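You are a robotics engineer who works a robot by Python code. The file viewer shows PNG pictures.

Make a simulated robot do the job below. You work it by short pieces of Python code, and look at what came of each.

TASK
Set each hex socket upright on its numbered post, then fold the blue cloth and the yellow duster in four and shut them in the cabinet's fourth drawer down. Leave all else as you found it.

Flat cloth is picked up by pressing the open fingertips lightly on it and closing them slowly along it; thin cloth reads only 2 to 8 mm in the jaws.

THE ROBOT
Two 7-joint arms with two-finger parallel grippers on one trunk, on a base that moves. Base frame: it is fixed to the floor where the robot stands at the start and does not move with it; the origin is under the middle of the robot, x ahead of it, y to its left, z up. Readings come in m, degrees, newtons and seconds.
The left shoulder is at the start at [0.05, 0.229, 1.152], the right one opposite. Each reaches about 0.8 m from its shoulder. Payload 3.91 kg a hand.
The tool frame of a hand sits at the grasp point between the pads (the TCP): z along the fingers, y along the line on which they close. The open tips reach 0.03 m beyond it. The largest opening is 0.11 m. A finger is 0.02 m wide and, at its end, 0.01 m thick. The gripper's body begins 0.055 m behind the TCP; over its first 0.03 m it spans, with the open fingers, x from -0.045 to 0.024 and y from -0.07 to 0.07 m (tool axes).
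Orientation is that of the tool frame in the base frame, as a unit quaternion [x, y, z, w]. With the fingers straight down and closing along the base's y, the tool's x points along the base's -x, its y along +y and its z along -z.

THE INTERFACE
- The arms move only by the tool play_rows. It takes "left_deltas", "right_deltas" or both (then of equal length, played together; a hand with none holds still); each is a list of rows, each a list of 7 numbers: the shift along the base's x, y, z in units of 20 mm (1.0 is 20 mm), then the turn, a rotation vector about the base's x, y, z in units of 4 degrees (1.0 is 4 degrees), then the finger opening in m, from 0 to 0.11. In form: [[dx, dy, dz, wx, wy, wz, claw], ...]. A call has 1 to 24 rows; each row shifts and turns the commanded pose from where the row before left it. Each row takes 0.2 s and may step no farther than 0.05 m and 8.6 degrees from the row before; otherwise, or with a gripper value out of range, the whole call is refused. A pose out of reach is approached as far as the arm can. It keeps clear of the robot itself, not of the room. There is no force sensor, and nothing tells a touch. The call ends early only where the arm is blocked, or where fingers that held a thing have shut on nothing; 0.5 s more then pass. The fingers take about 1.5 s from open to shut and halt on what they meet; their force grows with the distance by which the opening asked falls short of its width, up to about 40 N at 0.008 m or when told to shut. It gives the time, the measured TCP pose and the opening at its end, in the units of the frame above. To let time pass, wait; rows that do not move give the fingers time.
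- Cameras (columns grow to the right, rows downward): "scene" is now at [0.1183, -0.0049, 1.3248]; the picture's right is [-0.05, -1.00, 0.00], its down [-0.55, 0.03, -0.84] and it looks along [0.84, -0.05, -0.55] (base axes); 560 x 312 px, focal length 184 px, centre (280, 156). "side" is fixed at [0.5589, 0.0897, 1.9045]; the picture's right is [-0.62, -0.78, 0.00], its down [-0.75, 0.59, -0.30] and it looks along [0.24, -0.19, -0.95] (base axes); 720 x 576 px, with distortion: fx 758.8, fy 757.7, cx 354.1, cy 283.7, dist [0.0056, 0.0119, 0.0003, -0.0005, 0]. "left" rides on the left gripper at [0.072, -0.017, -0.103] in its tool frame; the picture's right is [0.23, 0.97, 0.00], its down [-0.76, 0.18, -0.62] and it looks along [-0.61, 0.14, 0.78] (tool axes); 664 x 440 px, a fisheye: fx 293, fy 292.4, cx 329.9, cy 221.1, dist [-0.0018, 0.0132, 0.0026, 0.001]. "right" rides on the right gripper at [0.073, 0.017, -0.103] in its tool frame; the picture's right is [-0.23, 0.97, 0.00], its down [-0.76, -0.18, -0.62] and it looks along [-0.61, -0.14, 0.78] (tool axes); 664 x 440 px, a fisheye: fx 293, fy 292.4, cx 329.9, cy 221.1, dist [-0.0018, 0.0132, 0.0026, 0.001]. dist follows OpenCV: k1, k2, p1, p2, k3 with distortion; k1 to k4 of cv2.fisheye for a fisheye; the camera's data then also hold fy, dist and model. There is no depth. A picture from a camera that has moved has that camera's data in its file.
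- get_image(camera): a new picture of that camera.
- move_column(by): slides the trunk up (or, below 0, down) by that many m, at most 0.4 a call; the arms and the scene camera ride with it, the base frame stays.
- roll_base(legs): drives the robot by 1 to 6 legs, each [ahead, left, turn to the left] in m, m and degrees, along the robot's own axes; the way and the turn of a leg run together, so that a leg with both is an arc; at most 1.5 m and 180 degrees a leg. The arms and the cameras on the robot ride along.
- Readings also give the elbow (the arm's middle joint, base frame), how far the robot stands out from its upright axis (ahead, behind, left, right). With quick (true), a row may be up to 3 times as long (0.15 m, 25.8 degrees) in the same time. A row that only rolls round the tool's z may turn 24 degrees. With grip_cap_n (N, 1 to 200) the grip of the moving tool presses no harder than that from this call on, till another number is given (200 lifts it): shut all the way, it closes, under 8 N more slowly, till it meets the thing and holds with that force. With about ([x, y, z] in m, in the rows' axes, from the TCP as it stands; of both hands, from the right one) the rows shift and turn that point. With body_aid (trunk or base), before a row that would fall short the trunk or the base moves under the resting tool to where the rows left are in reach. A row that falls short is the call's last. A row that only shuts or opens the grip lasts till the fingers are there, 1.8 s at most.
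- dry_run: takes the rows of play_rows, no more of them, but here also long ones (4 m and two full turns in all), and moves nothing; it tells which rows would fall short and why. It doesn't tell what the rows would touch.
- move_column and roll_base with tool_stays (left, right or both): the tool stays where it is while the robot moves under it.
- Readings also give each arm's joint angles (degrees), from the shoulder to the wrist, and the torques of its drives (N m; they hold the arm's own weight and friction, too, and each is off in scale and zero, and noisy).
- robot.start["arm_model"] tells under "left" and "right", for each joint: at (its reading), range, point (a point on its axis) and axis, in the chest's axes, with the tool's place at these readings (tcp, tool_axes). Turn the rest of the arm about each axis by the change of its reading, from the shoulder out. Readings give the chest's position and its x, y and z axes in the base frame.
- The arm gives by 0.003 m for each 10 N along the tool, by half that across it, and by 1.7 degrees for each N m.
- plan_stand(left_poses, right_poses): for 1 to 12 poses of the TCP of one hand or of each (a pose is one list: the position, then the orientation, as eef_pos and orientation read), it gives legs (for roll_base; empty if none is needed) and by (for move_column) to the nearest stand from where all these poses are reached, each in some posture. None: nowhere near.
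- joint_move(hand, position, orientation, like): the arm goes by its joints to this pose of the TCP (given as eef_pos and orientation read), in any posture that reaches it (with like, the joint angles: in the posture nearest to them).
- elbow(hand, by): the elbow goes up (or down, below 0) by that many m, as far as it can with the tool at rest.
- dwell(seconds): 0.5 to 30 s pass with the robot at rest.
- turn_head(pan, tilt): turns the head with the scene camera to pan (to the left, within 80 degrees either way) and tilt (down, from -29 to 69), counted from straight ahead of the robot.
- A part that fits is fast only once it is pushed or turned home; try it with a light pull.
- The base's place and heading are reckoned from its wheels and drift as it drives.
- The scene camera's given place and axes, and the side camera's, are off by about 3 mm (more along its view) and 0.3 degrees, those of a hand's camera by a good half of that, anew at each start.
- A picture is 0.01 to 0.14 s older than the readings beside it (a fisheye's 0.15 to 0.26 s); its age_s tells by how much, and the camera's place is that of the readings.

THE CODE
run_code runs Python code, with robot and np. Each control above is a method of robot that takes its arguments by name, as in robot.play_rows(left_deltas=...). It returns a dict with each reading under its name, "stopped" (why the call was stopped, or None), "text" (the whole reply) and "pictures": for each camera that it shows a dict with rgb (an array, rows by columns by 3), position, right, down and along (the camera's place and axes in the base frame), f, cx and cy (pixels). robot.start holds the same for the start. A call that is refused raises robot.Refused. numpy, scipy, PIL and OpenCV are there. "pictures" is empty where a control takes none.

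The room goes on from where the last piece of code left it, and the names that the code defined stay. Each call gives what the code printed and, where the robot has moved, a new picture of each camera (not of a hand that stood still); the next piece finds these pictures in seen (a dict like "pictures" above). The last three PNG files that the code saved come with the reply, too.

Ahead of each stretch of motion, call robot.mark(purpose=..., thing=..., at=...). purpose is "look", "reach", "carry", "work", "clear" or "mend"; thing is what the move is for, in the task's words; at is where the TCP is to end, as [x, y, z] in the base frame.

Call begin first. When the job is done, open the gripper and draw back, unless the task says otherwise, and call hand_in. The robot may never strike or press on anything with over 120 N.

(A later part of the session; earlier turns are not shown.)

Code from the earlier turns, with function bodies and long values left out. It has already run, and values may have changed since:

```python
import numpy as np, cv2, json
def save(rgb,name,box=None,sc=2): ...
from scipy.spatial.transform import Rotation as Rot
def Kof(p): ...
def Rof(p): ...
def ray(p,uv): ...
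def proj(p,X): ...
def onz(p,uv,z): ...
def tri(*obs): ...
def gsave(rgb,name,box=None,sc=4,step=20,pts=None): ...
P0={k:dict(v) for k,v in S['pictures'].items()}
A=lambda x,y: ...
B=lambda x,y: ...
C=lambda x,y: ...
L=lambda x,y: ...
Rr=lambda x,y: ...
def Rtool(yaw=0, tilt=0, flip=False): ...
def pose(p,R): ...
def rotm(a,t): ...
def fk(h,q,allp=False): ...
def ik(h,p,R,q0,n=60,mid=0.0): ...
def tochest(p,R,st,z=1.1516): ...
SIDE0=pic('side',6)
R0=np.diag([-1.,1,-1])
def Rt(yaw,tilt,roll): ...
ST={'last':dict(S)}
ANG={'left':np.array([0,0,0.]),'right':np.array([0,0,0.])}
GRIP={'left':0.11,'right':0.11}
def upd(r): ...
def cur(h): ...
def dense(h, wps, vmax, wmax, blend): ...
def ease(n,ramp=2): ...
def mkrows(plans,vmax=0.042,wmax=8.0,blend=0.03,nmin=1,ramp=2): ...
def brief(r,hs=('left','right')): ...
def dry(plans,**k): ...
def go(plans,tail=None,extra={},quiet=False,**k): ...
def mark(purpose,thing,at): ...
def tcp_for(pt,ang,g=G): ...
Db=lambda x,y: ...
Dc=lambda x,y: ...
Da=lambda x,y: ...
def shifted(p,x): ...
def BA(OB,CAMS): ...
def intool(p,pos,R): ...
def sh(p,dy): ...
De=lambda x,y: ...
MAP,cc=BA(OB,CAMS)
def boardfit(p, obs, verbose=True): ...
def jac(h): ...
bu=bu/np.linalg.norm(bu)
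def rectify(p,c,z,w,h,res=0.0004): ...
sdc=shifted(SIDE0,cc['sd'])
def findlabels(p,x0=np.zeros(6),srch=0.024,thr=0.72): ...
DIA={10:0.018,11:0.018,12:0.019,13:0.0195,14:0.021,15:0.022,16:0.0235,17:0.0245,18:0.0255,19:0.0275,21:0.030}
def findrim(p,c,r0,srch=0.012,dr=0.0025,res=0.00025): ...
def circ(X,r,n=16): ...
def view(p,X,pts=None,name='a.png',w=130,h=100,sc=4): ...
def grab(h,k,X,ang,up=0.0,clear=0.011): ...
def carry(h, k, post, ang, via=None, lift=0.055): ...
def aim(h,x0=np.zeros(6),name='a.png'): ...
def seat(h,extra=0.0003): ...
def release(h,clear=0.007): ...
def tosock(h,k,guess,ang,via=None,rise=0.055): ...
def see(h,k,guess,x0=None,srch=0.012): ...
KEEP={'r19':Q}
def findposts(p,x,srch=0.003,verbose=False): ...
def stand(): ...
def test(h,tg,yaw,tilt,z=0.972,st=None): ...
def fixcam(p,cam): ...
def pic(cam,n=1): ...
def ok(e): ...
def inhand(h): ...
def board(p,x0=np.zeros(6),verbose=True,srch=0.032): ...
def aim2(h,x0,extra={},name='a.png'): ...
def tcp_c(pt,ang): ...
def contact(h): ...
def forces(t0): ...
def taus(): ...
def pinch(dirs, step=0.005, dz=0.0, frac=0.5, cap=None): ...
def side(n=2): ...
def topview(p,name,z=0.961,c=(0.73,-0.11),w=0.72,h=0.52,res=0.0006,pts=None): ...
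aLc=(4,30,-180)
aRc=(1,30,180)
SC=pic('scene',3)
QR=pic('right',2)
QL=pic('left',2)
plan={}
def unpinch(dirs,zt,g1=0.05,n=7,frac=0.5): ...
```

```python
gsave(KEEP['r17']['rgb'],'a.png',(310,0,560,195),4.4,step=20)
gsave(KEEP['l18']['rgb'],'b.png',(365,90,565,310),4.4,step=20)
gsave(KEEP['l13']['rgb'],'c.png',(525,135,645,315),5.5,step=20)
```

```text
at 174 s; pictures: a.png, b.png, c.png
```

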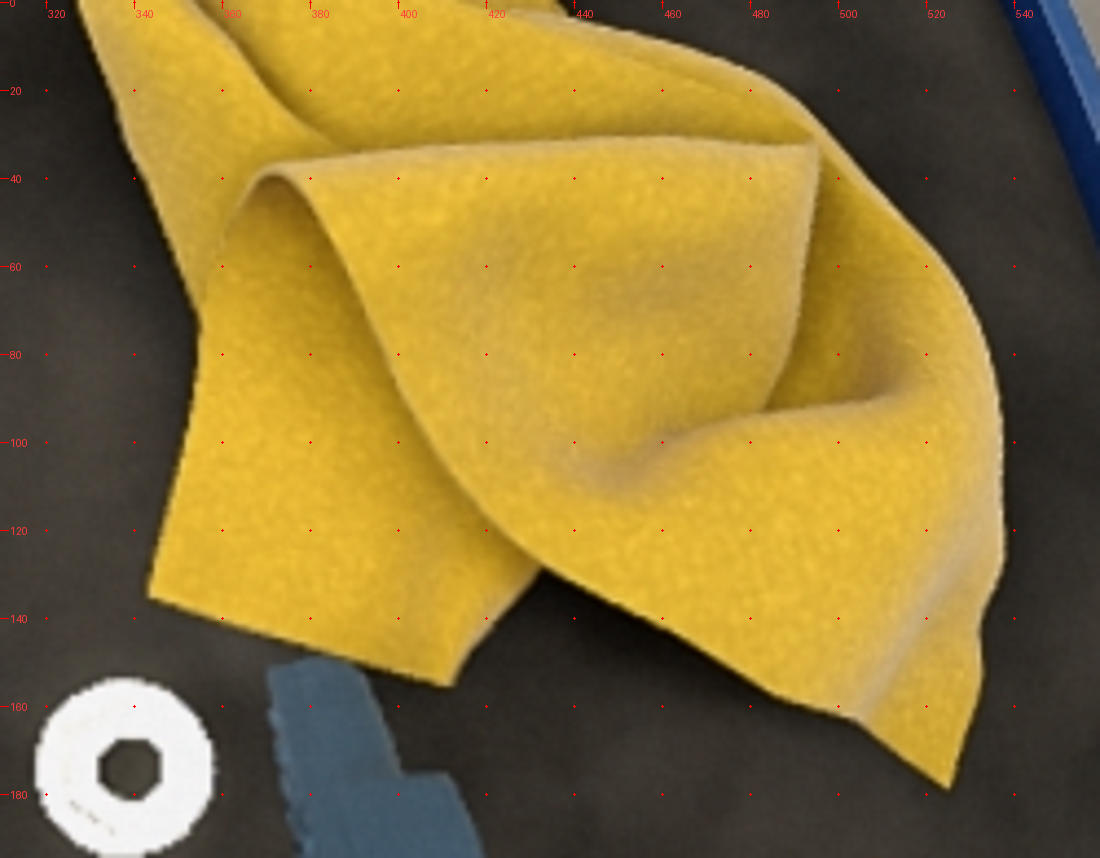

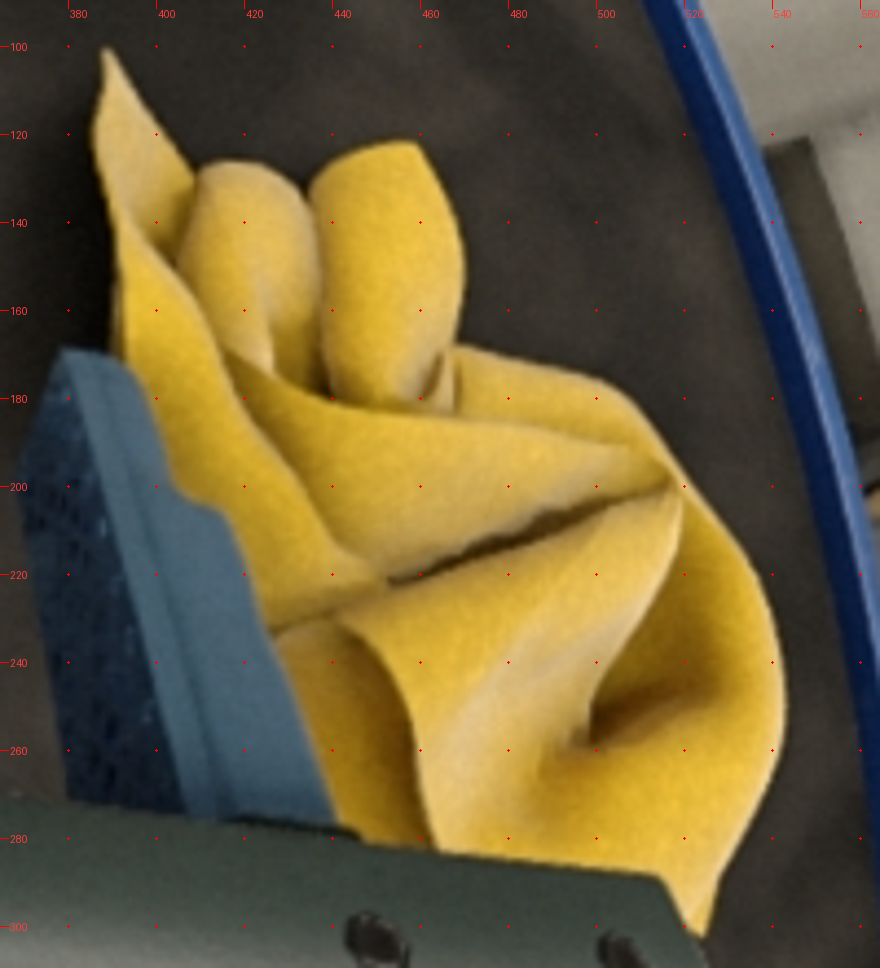

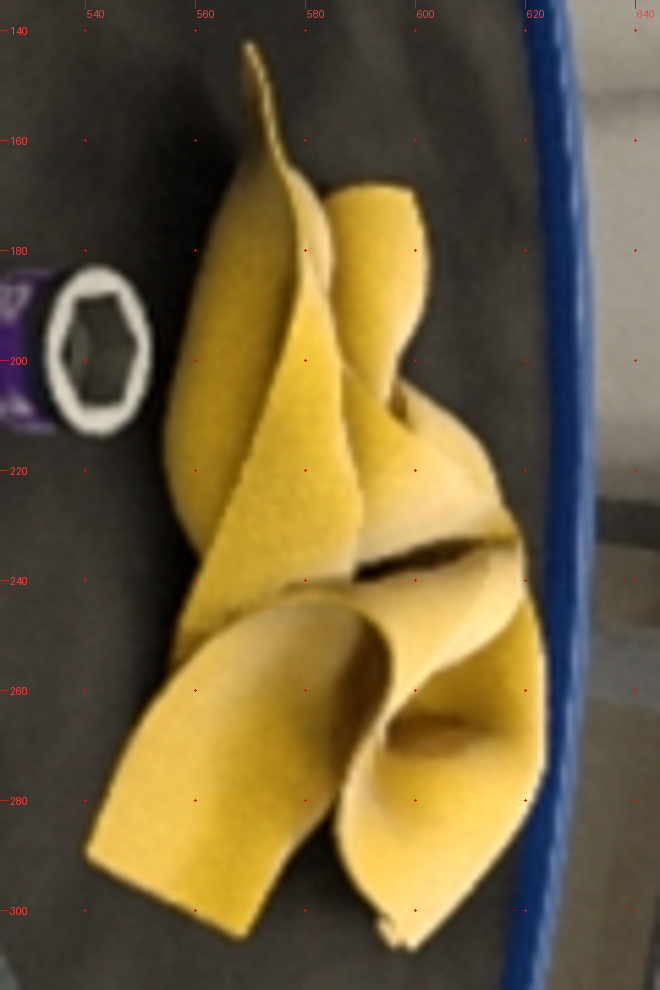

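```python
gsave(SIDE0['rgb'],'a.png',(385,105,555,235),7,step=20)
gsave(KEEP['l16']['rgb'],'b.png',(475,135,605,335),5,step=20)
gsave(P0['left']['rgb'],'c.png',(30,180,120,280),8,step=20)
```

```text
at 174 s; pictures: a.png, b.png, c.png
```

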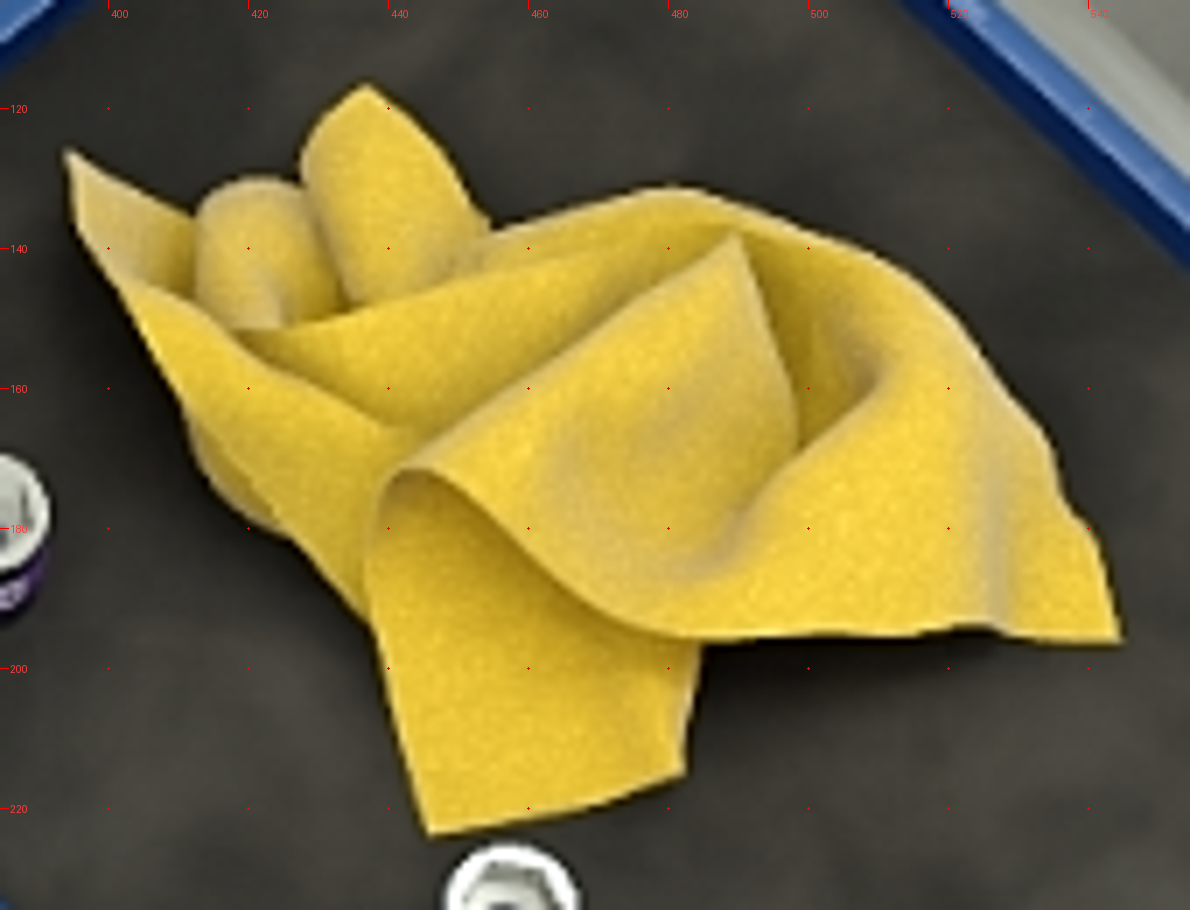

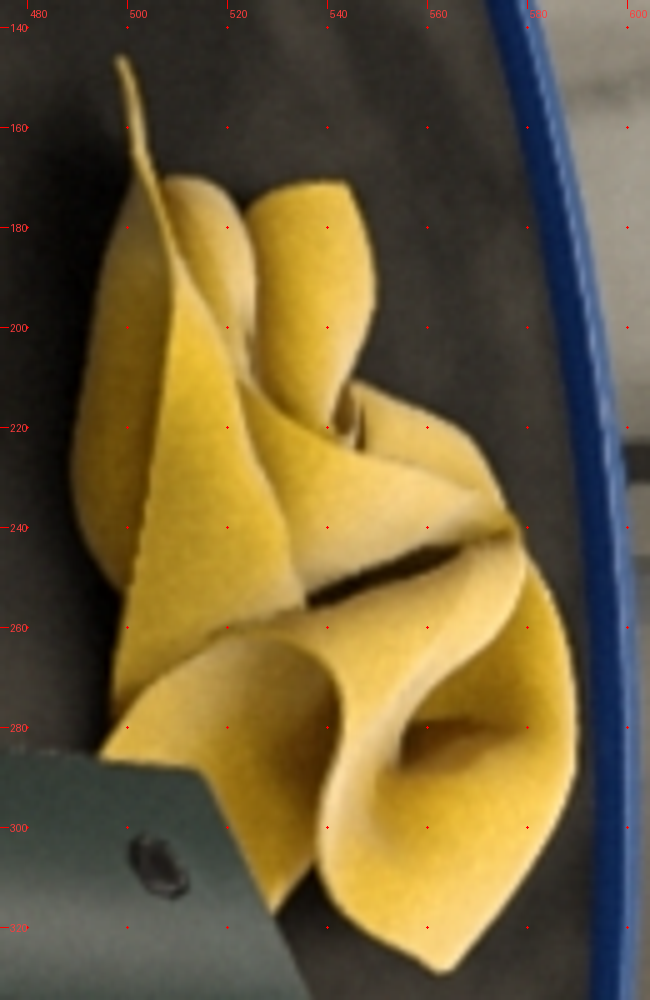

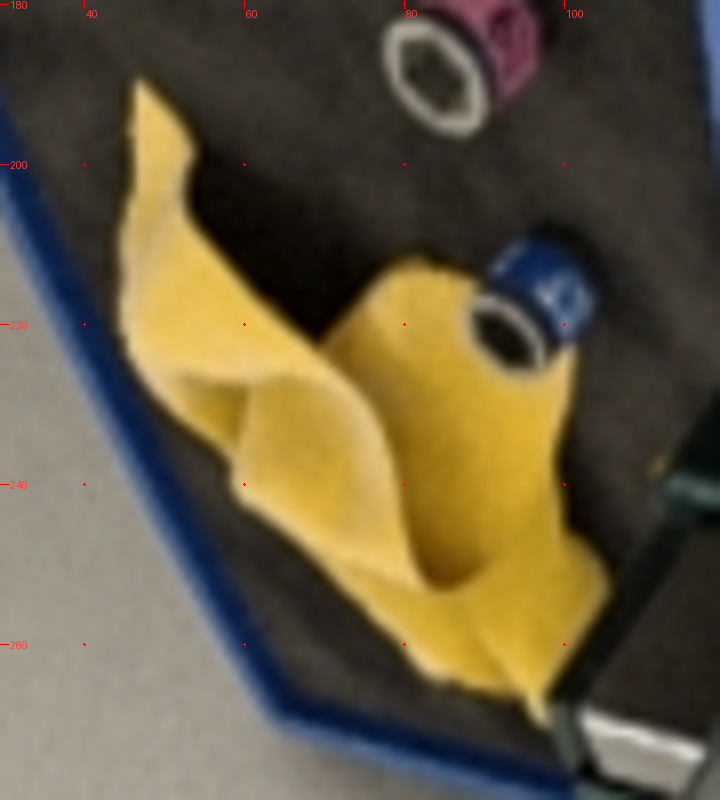

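```python
Q17=KEEP['r17']; o={}
for k in (17,18,16,13):
    Y,rr,s_=findrim(Q17,MAP['s%d'%k]+[-0.002,0.003,0],DIA[k]/2,0.008); o['s%d'%k]=proj(Q17,Y); print(k,rr*2,s_)
o['cBR']=(223,43); T17,x17=boardfit(Q17,o); Q17c=shifted(Q17,x17)
E=lambda x,y:(385+x/7-.5,105+y/7-.5); F=lambda x,y:(310+x/4.4-.5,y/4.4-.5)
es=np.array([E(*p) for p in [(428,836),(400,730),(372,625),(365,560),(380,492),(410,470),(450,482),(520,545),(590,605),(660,634),(760,634),(870,634),(985,627),(1050,642),(1122,643)]])
er=np.array([F(*p) for p in [(148,597),(175,490),(196,380),(202,320),(225,230),(250,188),(275,175),(305,195),(350,275),(400,385),(460,485),(535,565),(650,625),(780,695),(858,718),(950,790)]])
def dens(P,n=30): return np.vstack([np.linspace(P[i],P[i+1],n,endpoint=False) for i in range(len(P)-1)]+[P[-1:]])
erd=dens(er); rays=[ray(Q17c,u) for u in erd]; out=[]
for u in es:
    o_,d_=ray(sdc,u); zs=np.arange(0.955,1.05,0.0005); Xs=o_+np.outer((zs-o_[2])/d_[2],d_); U=proj(Q17c,Xs); dd=np.linalg.norm(U[:,None]-erd[None],axis=2).min(1)
    loc=[i for i in range(len(zs)) if dd[i]<2.5 and dd[i]==dd[max(0,i-8):i+9].min()]; print(u.round(),[(Xs[i].round(3),round(dd[i],1)) for i in loc])
for nm,a,b in (('b',E(428,836),F(148,597)),('c',E(1122,643),F(950,790)),('e',E(685,773),F(452,686)),('d',E(738,236),F(818,146)),('ck',E(990,627),F(858,718))): print(nm,tri((sdc,a),(Q17c,b)))
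```

```text
17 0.02496142488738231 2.6486337
18 0.025838528361896484 2.3279612
16 0.023159428340591384 2.1977565
13 0.018830115209342007 2.0298781
fit 5 pts; shift [-0.5 -2.3 -2. ] rot [ 0.19 -0.04 -0.1 ] rms 0.87
[446. 224.] [(array([ 0.778, -0.245,  0.955]), np.float64(0.4))]
[442. 209.] [(array([ 0.797, -0.255,  0.956]), np.float64(0.1))]
[438. 194.] [(array([ 0.815, -0.262,  0.963]), np.float64(0.1))]
[437. 184.] [(array([ 0.824, -0.267,  0.971]), np.float64(0.2))]
[439. 175.] [(array([ 0.838, -0.285,  0.955]), np.float64(0.6)), (array([ 0.83 , -0.274,  0.984]), np.float64(0.0))]
[443. 172.] [(array([ 0.826, -0.276,  0.996]), np.float64(1.2))]
[449. 173.] [(array([ 0.818, -0.279,  1.001]), np.float64(0.1)), (array([ 0.812, -0.27 ,  1.021]), np.float64(0.1))]
[459. 182.] [(array([ 0.803, -0.284,  0.992]), np.float64(0.3)), (array([ 0.787, -0.26 ,  1.05 ]), np.float64(1.3))]
[469. 191.] [(array([ 0.788, -0.29 ,  0.983]), np.float64(0.3))]
[479. 195.] [(array([ 0.774, -0.295,  0.985]), np.float64(0.2))]
[493. 195.] [(array([ 0.76 , -0.305,  0.996]), np.float64(0.1))]
[509. 195.] [(array([ 0.749, -0.324,  0.989]), np.float64(0.3))]
[525. 194.] [(array([ 0.74 , -0.35 ,  0.973]), np.float64(0.0))]
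[534. 196.] [(array([ 0.733, -0.366,  0.955]), np.float64(0.1))]
[545. 196.] [(array([ 0.724, -0.377,  0.955]), np.float64(0.8))]
b (array([ 0.7775, -0.2454,  0.9549]), array([0.0002, 0.0002]))
c (array([ 0.7242, -0.3768,  0.9542]), array([0.0003, 0.0003]))
e (array([ 0.7541, -0.2877,  0.9668]), array([0.0001, 0.0001]))
d (array([ 0.8295, -0.3653,  0.9789]), array([0.0002, 0.0002]))
ck (array([ 0.7394, -0.3512,  0.9711]), array([0.0001, 0.0001]))
at 174 s; pictures: none, as the robot has not moved
```

```python
def Rt(yaw,tilt,roll,lean=0.0):
    return rotm([0,0,1],np.radians(yaw))@rotm([1,0,0],np.radians(lean))@rotm([0,1,0],np.radians(-tilt))@R0@rotm([0,0,1],np.radians(roll))
def a4(a): return np.r_[a,np.zeros(4-len(a))].astype(float)
for h in ANG: ANG[h]=a4(ANG[h])
def dense(h,wps,vmax,wmax,blend):
    p0,Rc=cur(h); X=[np.r_[p0,a4(ANG[h]),GRIP[h],1.0]]
    for w in wps:
        X.append(np.r_[w[0] if w[0] is not None else X[-1][:3], a4(w[1]) if w[1] is not None else X[-1][3:7], w[2] if w[2] is not None else X[-1][7], w[3] if len(w)>3 else 1.0])
    X=np.array(X); D=[];F=[]
    Ls=[max(np.linalg.norm(X[i+1,:3]-X[i,:3]),1e-6) for i in range(len(X)-1)]
    a=X[0]
    for i in range(1,len(X)):
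        if i<len(X)-1 and blend>0:
            b=X[i]+(X[i-1]-X[i])*min(0.5,blend/Ls[i-1]); c=X[i]+(X[i+1]-X[i])*min(0.5,blend/Ls[i])
        else: b=c=X[i]
        for t in np.linspace(0,1,40,endpoint=False): D.append(a+(b-a)*t);F.append(X[i,8])
        if b is not c:
            for t in np.linspace(0,1,20,endpoint=False): D.append((1-t)**2*b+2*t*(1-t)*X[i]+t*t*c);F.append(X[i,8]*(1-t)+t*X[min(i+1,len(X)-1),8])
        a=c
    D.append(X[-1]); D=np.array(D)
    Rs=Rot.from_matrix(np.array([Rt(*d[3:7]) for d in D]))
    da=np.degrees((Rs[1:]*Rs[:-1].inv()).magnitude()); dp=np.linalg.norm(np.diff(D[:,:3],axis=0),axis=1)
    ds=np.maximum(np.maximum(dp/(vmax*np.array(F)),da/wmax),abs(np.diff(D[:,7]))/0.02)+1e-9
    return D,np.r_[0,np.cumsum(ds)]
def mkrows(plans,vmax=0.042,wmax=8.0,blend=0.03,nmin=1,ramp=2):
    DS={h:dense(h,w,vmax,wmax,blend) for h,w in plans.items()}
    tot=max(s[-1] for D,s in DS.values()); n=nmin
    while ease(n,ramp)[1]<tot: n+=1
    u=ease(n,ramp)[0]; out={}; fin={}
    for h,(D,s) in DS.items():
        Y=np.array([np.interp(u*s[-1],s,D[:,j]) for j in range(8)]).T
        p,R=cur(h); E_=Rot.from_matrix(R@Rt(*ANG[h]).T).as_rotvec(); rows=[]
        for y,uu in zip(Y,u):
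            Rn=Rot.from_rotvec(E_*(1-uu)).as_matrix()@Rt(*y[3:7])
            rows.append([float(v) for v in np.r_[(y[:3]-p)/0.02,np.degrees(Rot.from_matrix(Rn@R.T).as_rotvec())/4,np.clip(y[7],0,0.11)]]); p,R=y[:3],Rn
        out[h]=rows; fin[h]=Y[-1]
    return out,fin
def go(plans,tail=None,extra={},quiet=False,**k):
    rows,fin=mkrows(plans,**k)
    if tail:
        for h in rows:
            tl=tail[h] if isinstance(tail,dict) else tail
            for g in tl: rows[h].append([0.]*6+[float(g)]); fin[h][7]=g
    n=len(list(rows.values())[0]); m=-(-n//24); sz=-(-n//m)
    for i in range(0,n,sz):
        r=upd(robot.play_rows(**{h+'_deltas':v[i:i+sz] for h,v in rows.items()},**extra))
        if r['stopped']: break
    for h in rows:
        ANG[h]=fin[h][3:7].copy(); GRIP[h]=fin[h][7]
        p,R=cur(h); print(h,n,'rows; off mm',((p-fin[h][:3])*1000).round(1),'deg',np.degrees(Rot.from_matrix(R@Rt(*ANG[h]).T).as_rotvec()).round(2))
    if not quiet or r['stopped']: brief(r,list(rows))
    if r['stopped']: print(r['text'])
    return r
print('right far corner',onz(pic('right'),(397,146),0.965))
aB=(2.3,12,-180,0); aC=(19,25,180,0)
cB=np.array([0.646,-0.137+0.028,0.995]); cC=np.array([0.737,-0.370,1.04])
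plan={'left':[(cur('left')[0]+[0,0,0.04],ANG['left'].copy(),None,0.7),(tcp_c(cB+[0,0.02,0.012],aB),aB,0.038),(tcp_c(cB,aB),aB,0.038,0.6)],
      'right':[(cur('right')[0]+[0,0,0.045],ANG['right'].copy(),None,0.7),(tcp_c([0.72,-0.2,1.05],aC),aC,0.05),(tcp_c(cC,aC),aC,0.05)]}
r=dry(plan,blend=0.02)
if 'every row' in r['text']:
    mark("reach","blue cloth",plan['left'][-1][0]); go(plan,blend=0.02)
    QL=pic('left',2); topview(QL,'a.png',c=(0.65,-0.02),w=0.45,h=0.3,res=0.0005,z=0.965,pts=[contact('left')])
```

```text
right far corner [ 0.7269 -0.1369  0.965 ]
11 rows; every row is in reach
left 11 rows; off mm [ 0.1 -0.6 -0.3] deg [ 0.22  0.17 -0.09]
right 11 rows; off mm [ 0.6 -0.9 -1.3] deg [-0.12  0.26 -0.02]
t 176.7 stopped: None
  left [ 0.6495 -0.1095  1.0256] gap 0.0381 q [ 113.   13. -108.   90.  -79.   75.   76.] tau [13.84  2.23  5.5  -2.63 -0.21 -0.16  0.03]
  right [ 0.7342 -0.3721  1.0696] gap 0.0518 q [ 119.   47. -115.   90.  -80.   64.   21.] tau [13.22 -3.01  6.75 -2.41 -0.25 -0.24 -0.05]
at 177 s; pictures: scene, right, left, side, a.png
```

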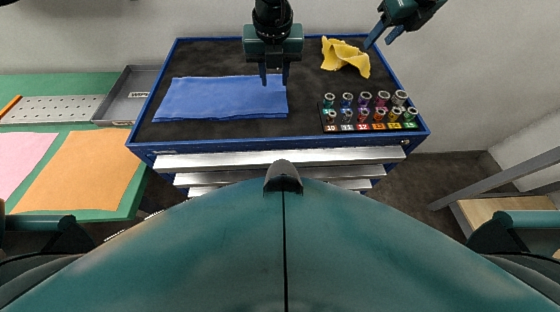

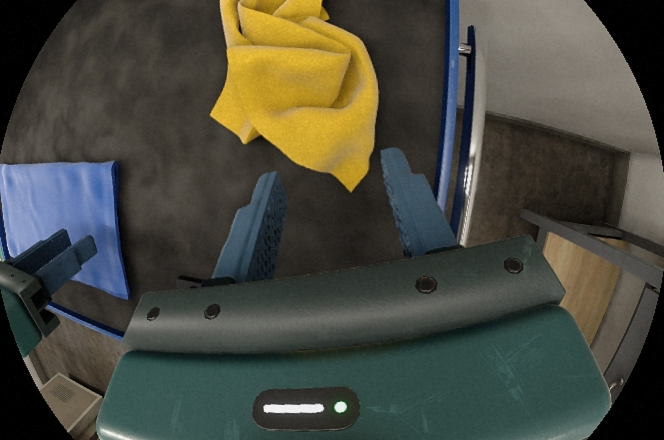

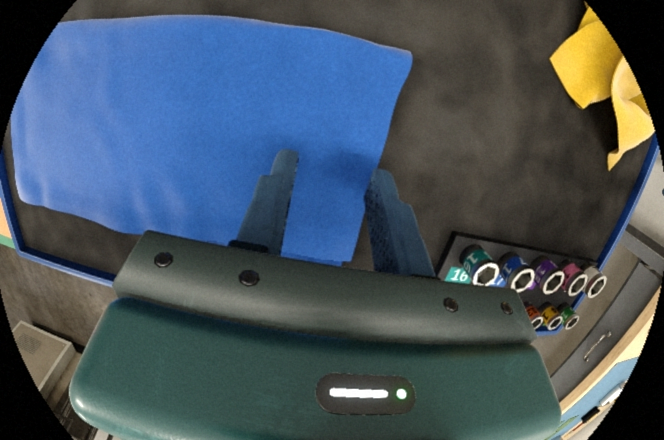

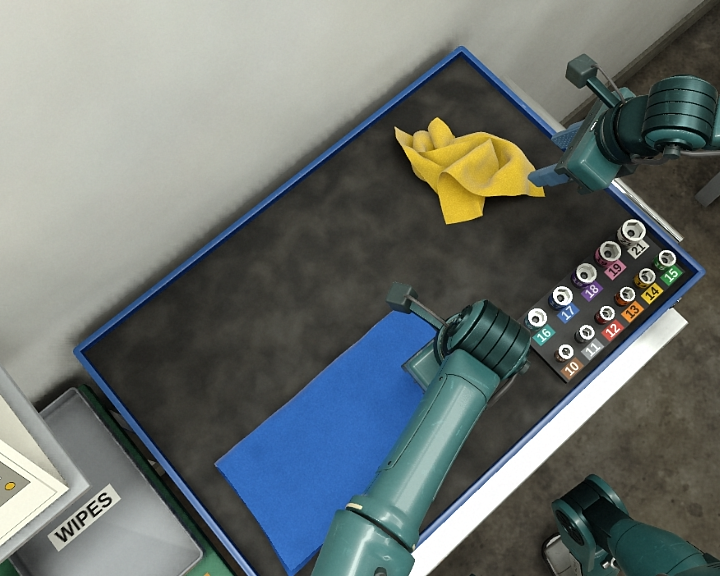

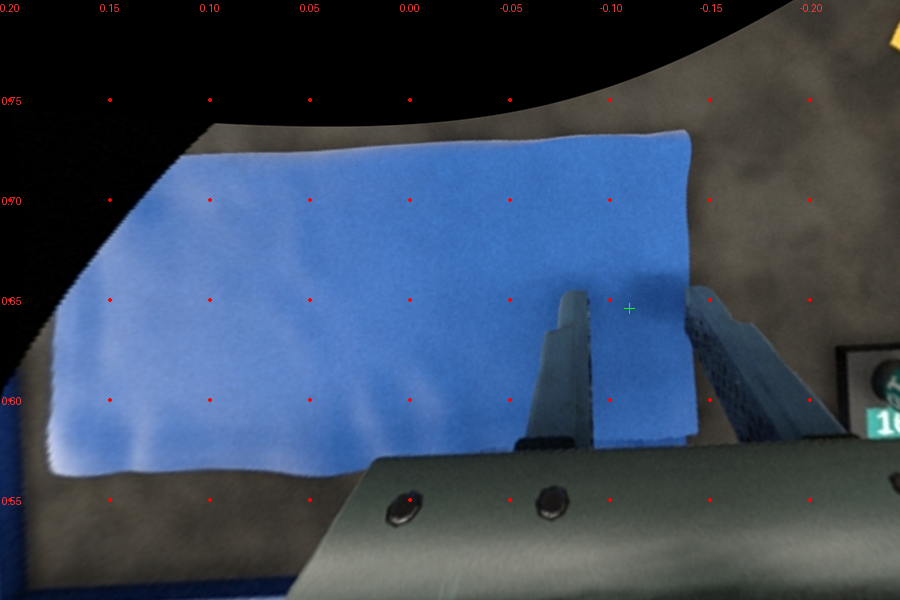

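```python
cB=np.array([0.647,-0.1075,0.9605]); t0=taus()
mark("reach","blue cloth",tcp_c(cB,aB))
go({'left':[(tcp_c(cB+[0,0,0.012],aB),aB,0.04),(tcp_c(cB,aB),aB,0.04,0.4)]},vmax=0.014,blend=0.006); forces({'left':t0['left']})
mark("work","blue cloth",tcp_c(cB+[0,0.018,0],aB))
r=pinch({'left':bu})
topview(pic('left',2),'a.png',c=(0.65,-0.02),w=0.45,h=0.3,res=0.0006,z=0.965,pts=[contact('left')])
```

```text
left 6 rows; off mm [-0.2  1.   1.8] deg [-0.35 -0.41 -0.03]
t 178.2 stopped: None
  left [ 0.6502 -0.1064  0.9932] gap 0.0381 q [ 110.   14. -110.   92.  -82.   72.   78.] tau [12.23  0.86  4.44 -2.49 -0.08 -0.16  0.03]
left force ~ [-1.   2.1  4.5] contact pt [ 0.647  -0.1067  0.9623]
t 180.3 stopped: None
  left [ 0.65   -0.0901  0.993 ] gap 0.0077 q [ 110.   17. -111.   93.  -83.   72.   76.] tau [11.61  1.33  4.21 -2.17  0.    0.29 -0.05]
at 180 s; pictures: scene, left, side, a.png
```

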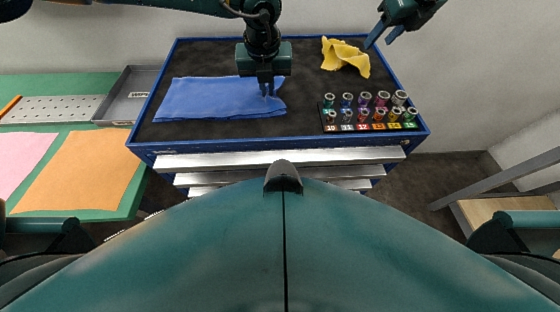

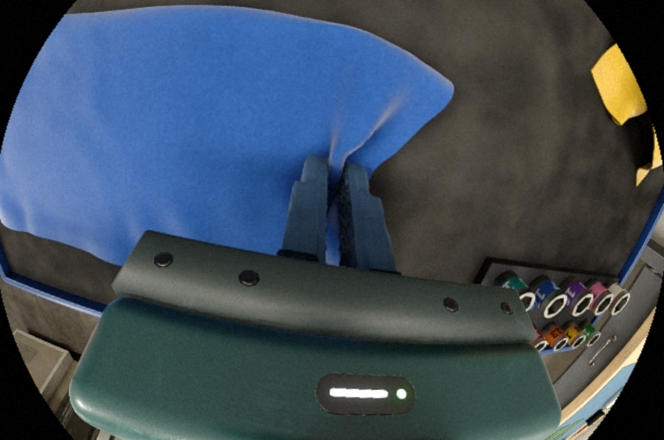

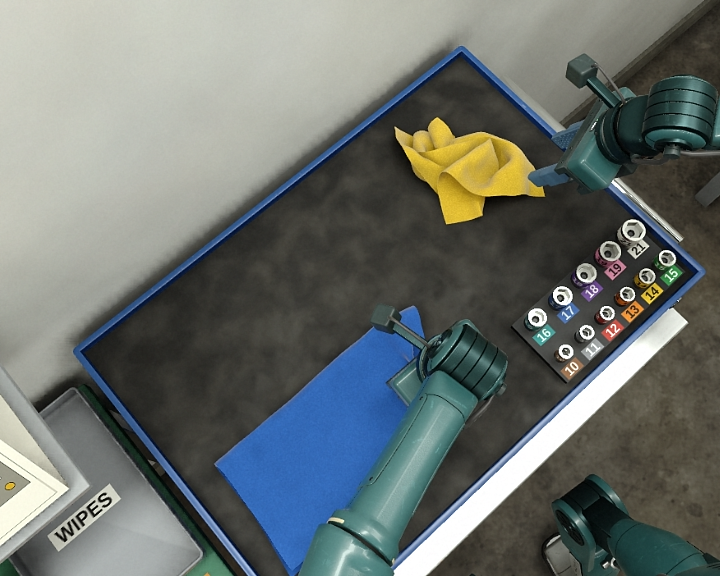

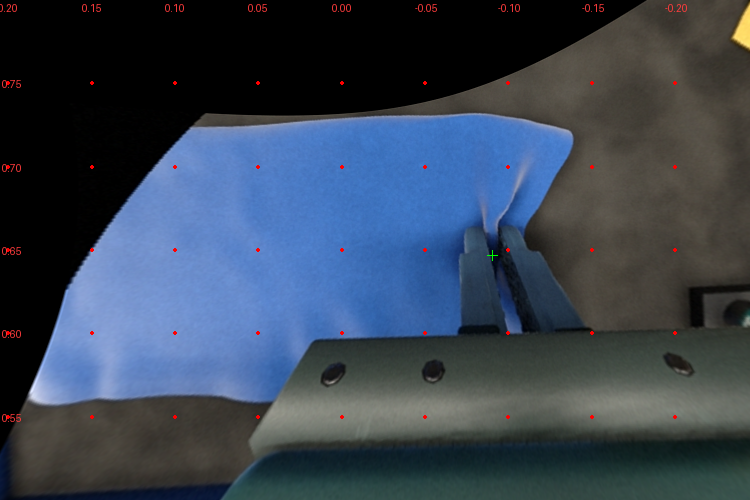

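```python
def tcp_t(pt,ang): return np.array(pt,float)-Rt(*ang)@[0,0,0.0295]
def tip(h):
    p,R=cur(h); return p+R@[0,0,0.0295]
c0=tip('left'); print(c0); w=[]
for y,z,ln in ((-0.055,1.01,-8),(0.022,1.074,-30),(0.085,1.03,-50),(0.118,0.998,-56)):
    a=(2.3,12,-180,ln); w.append((tcp_t([c0[0]-(y-c0[1])*0.04,y,z],a),a,None))
plan={'left':w}; r=dry(plan,vmax=0.02,wmax=6,blend=0.02)
if 'every row' in r['text']:
    mark("work","blue cloth",w[-1][0]); go(plan,vmax=0.02,wmax=6,blend=0.02)
    topview(side(),'a.png',c=(0.65,0.05),w=0.4,h=0.3,res=0.0005,z=0.968,pts=[tip('left')])
    gsave(pic('scene',3)['rgb'],'b.png',(120,40,300,150),5,step=0)
```

```text
[ 0.6562 -0.09    0.9642]
17 rows; every row is in reach
left 17 rows; off mm [-0.1  0.7 -1.5] deg [0.21 0.27 0.31]
t 184.2 stopped: None
  left [0.6407 0.1424 1.0126] gap 0.0063 q [ 89.  74. -94.  99. -40.  53.  13.] tau [ 9.99  1.09  6.67 -0.43  0.64 -0.31  0.04]
at 184 s; pictures: scene, left, side, a.png, b.png
```

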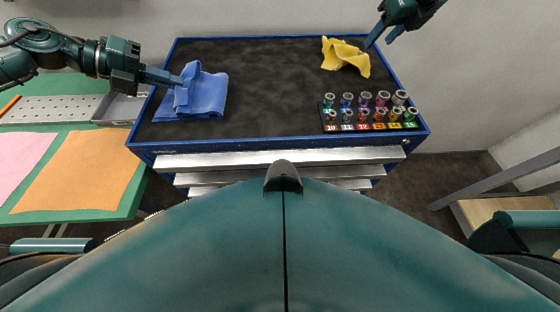

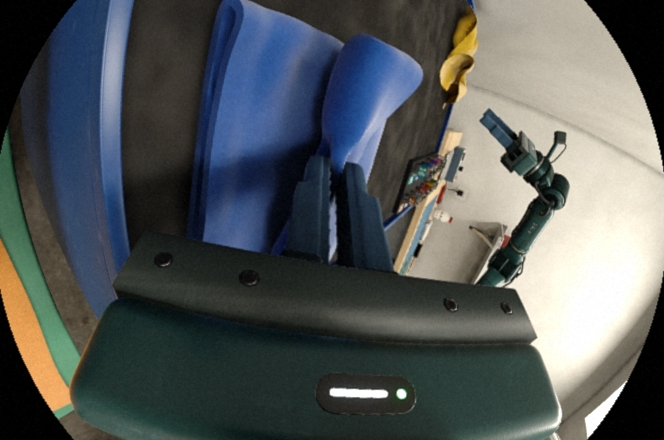

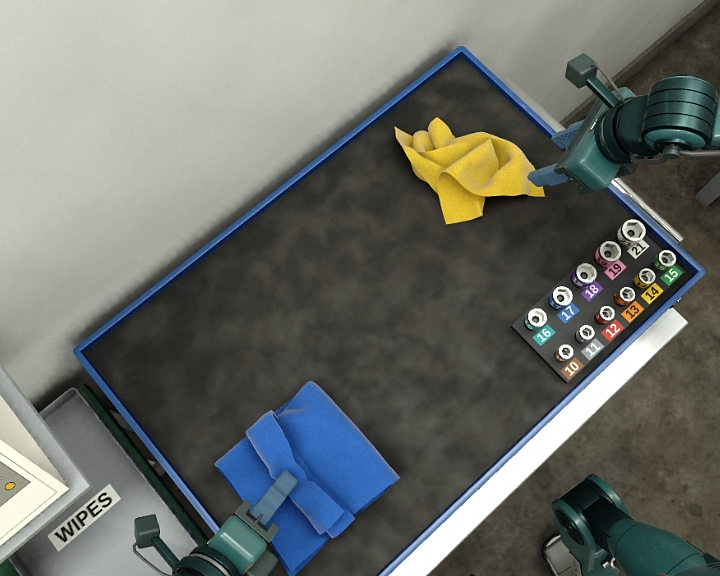

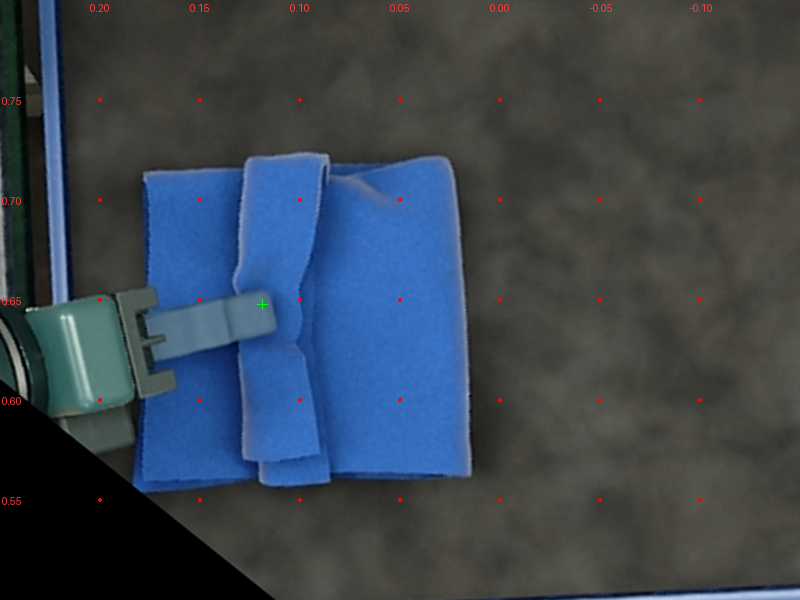

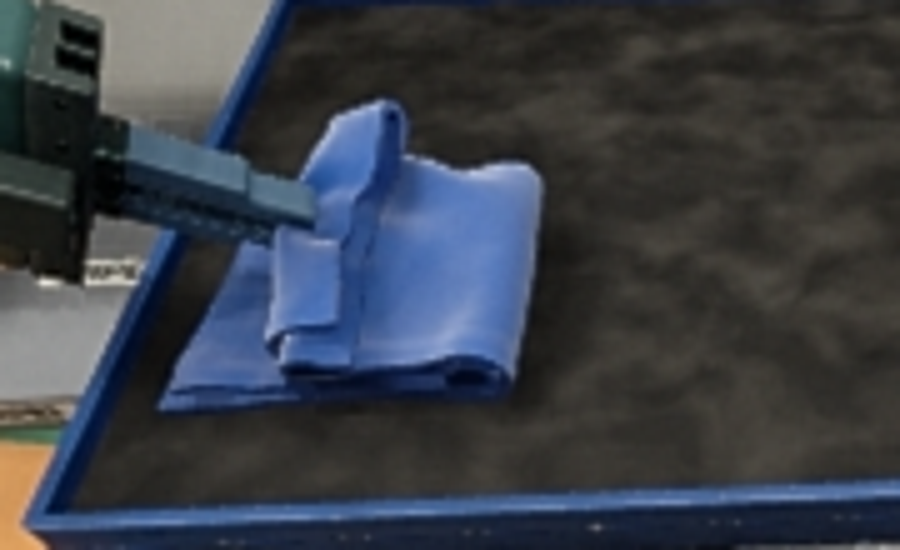

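```python
QR=pic('right',2); ct=onz(QR,(351.5,192),0.957); print(ct)
dg=np.array([np.cos(np.radians(20)),np.sin(np.radians(20)),0]); cC=ct+0.011*dg; cC[2]=0.9575
aC=(20,25,180,0); p,R=cur('left'); aL_=ANG['left'].copy(); t0=taus()
plan={'left':[(p+[0,0.001,0],aL_,0.02,0.3),(p+[0,0.004,0.001],aL_,0.032,0.3),(p+[-0.002,0.04,0.018],aL_,0.034,0.6),(p+[-0.002,0.045,0.05],(2.3,12,-180,-45),0.036)],
      'right':[(tcp_c(cC+[0,0,0.02],aC),aC,0.052),(tcp_c(cC,aC),aC,0.052,0.4)]}
mark("clear","blue cloth",plan['left'][-1][0]); go(plan,vmax=0.016,blend=0.008); forces({'right':t0['right']})
topview(side(),'a.png',c=(0.65,0.05),w=0.4,h=0.3,res=0.0006,z=0.968)
gsave(pic('right',2)['rgb'],'b.png',(180,20,480,280),3,step=0)
```

```text
[ 0.7247 -0.38    0.957 ]
left 10 rows; off mm [-0.2 -0.3  0.3] deg [-0.16 -0.17 -0.13]
right 10 rows; off mm [ 0.2  0.  -0.2] deg [-0.12 -0.24 -0.1 ]
t 186.9 stopped: None
  left [0.6385 0.1871 1.0629] gap 0.0353 q [ 97.  76. -91.  96. -50.  67.  22.] tau [ 9.29 -0.43  6.66 -0.84  0.63 -0.41 -0.01]
  right [ 0.7319 -0.3774  0.9882] gap 0.0518 q [ 111.   50. -118.   93.  -87.   55.   23.] tau [13.49 -1.79  6.56 -1.49 -0.25 -0.4  -0.04]
right force ~ [ 4.6  1.8 -1.9] contact pt [ 0.7354 -0.3762  0.9573]
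at 187 s; pictures: scene, right, left, side, a.png, b.png
```

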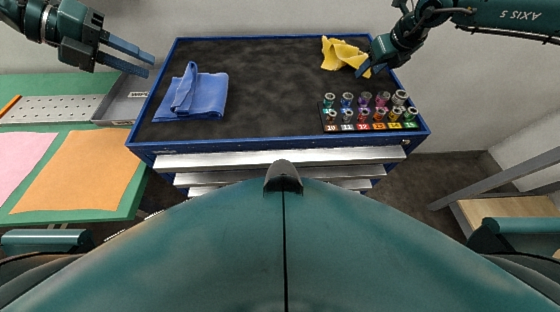

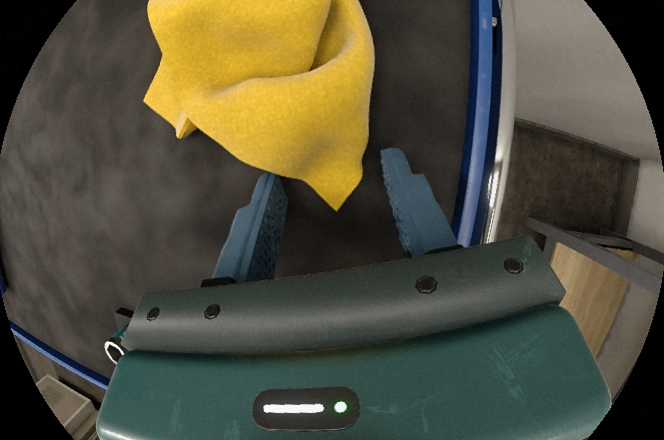

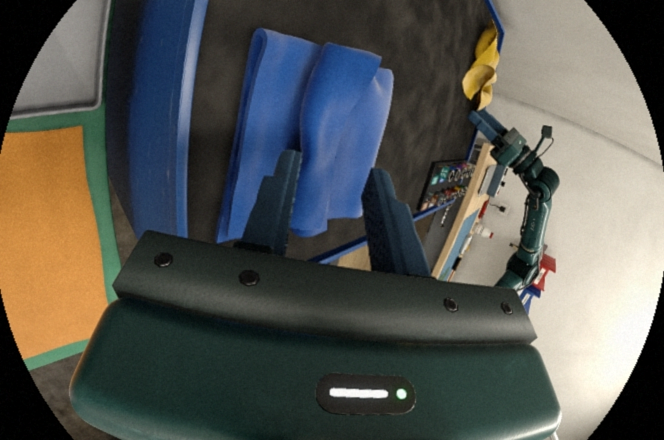

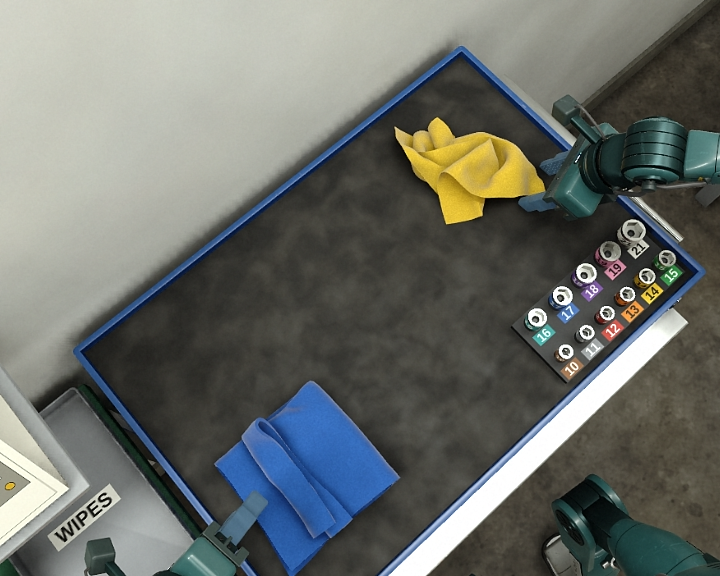

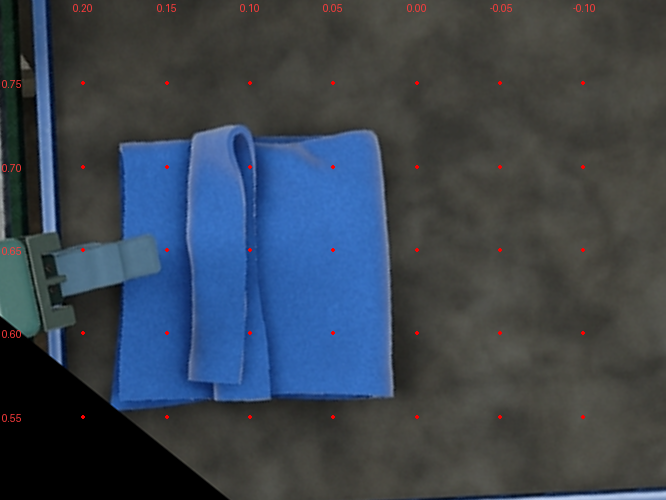

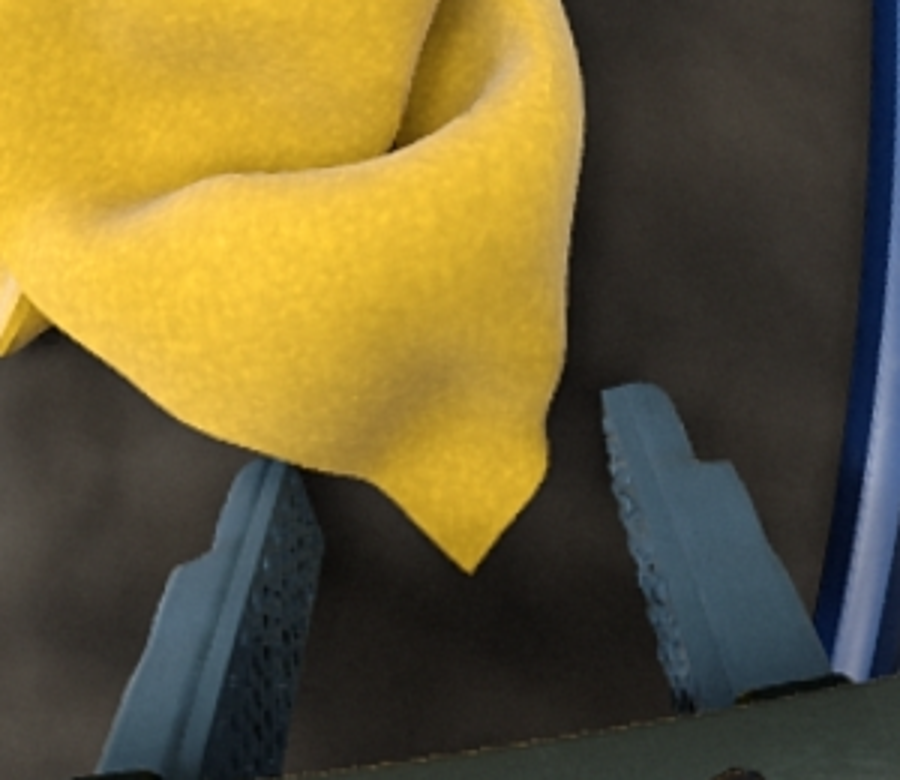

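```python
mark("reach","yellow duster",cur('right')[0]+0.009*dg)
r=pinch({'right':dg},frac=0.19,dz=0.0005)
gsave(pic('right',2)['rgb'],'b.png',(180,20,480,280),3,step=0)
```

```text
t 191.0 stopped: None
  right [ 0.7406 -0.3745  0.9894] gap 0.0 q [ 110.   48. -117.   91.  -86.   55.   22.] tau [13.35 -2.27  6.73 -2.1  -0.13 -0.47 -0.12]
at 191 s; pictures: scene, right, side, b.png
```

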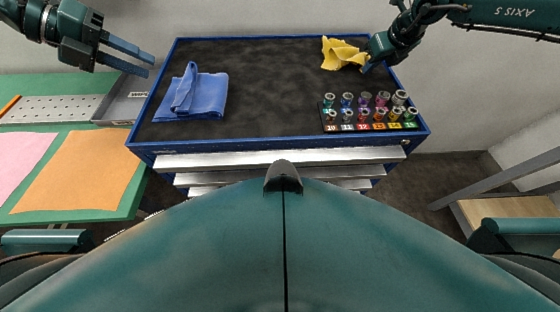

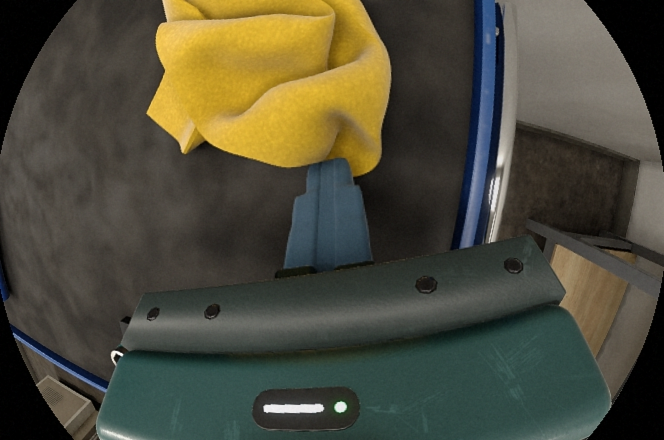

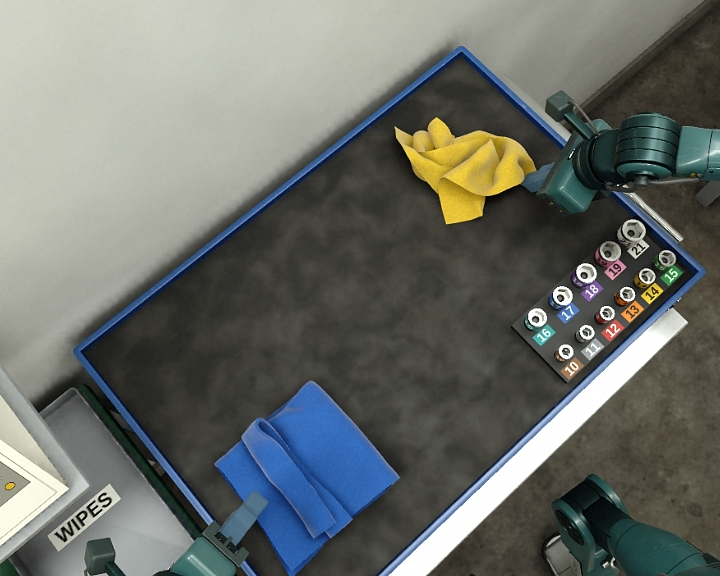

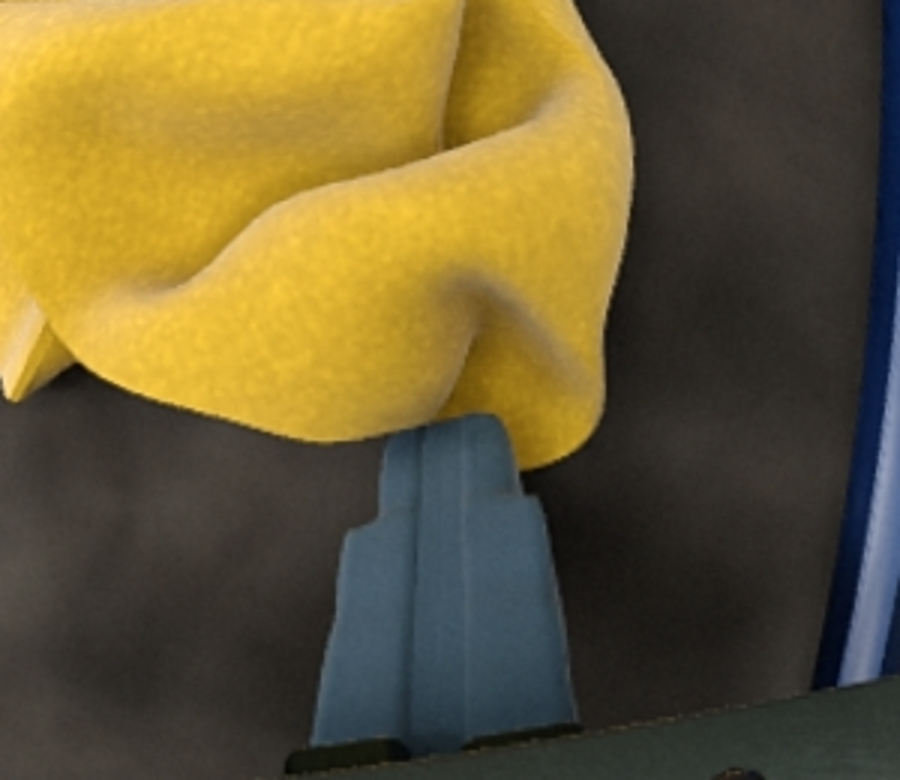

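```python
p,R=cur('right'); tg=p-0.012*dg+[0,0,0.04]
mark("mend","yellow duster",tg)
go({'right':[(p-0.008*dg+[0,0,0.012],aC,0.014),(tg,aC,0.045)]},vmax=0.02,blend=0.01)
QR=pic('right',3); gsave(QR['rgb'],'b.png',(180,20,480,280),3.5,step=20)
Sd=side(3); gsave(Sd['rgb'],'a.png',(385,105,575,235),5,step=20)
```

```text
right 5 rows; off mm [ 0.6  0.6 -0.1] deg [-0.05 -0.   -0.06]
t 192.5 stopped: None
  right [ 0.7299 -0.378   1.0293] gap 0.0444 q [ 115.   50. -116.   93.  -83.   59.   21.] tau [12.56 -2.66  6.33 -2.22 -0.17 -0.46 -0.05]
at 193 s; pictures: scene, right, side, b.png, a.png
```

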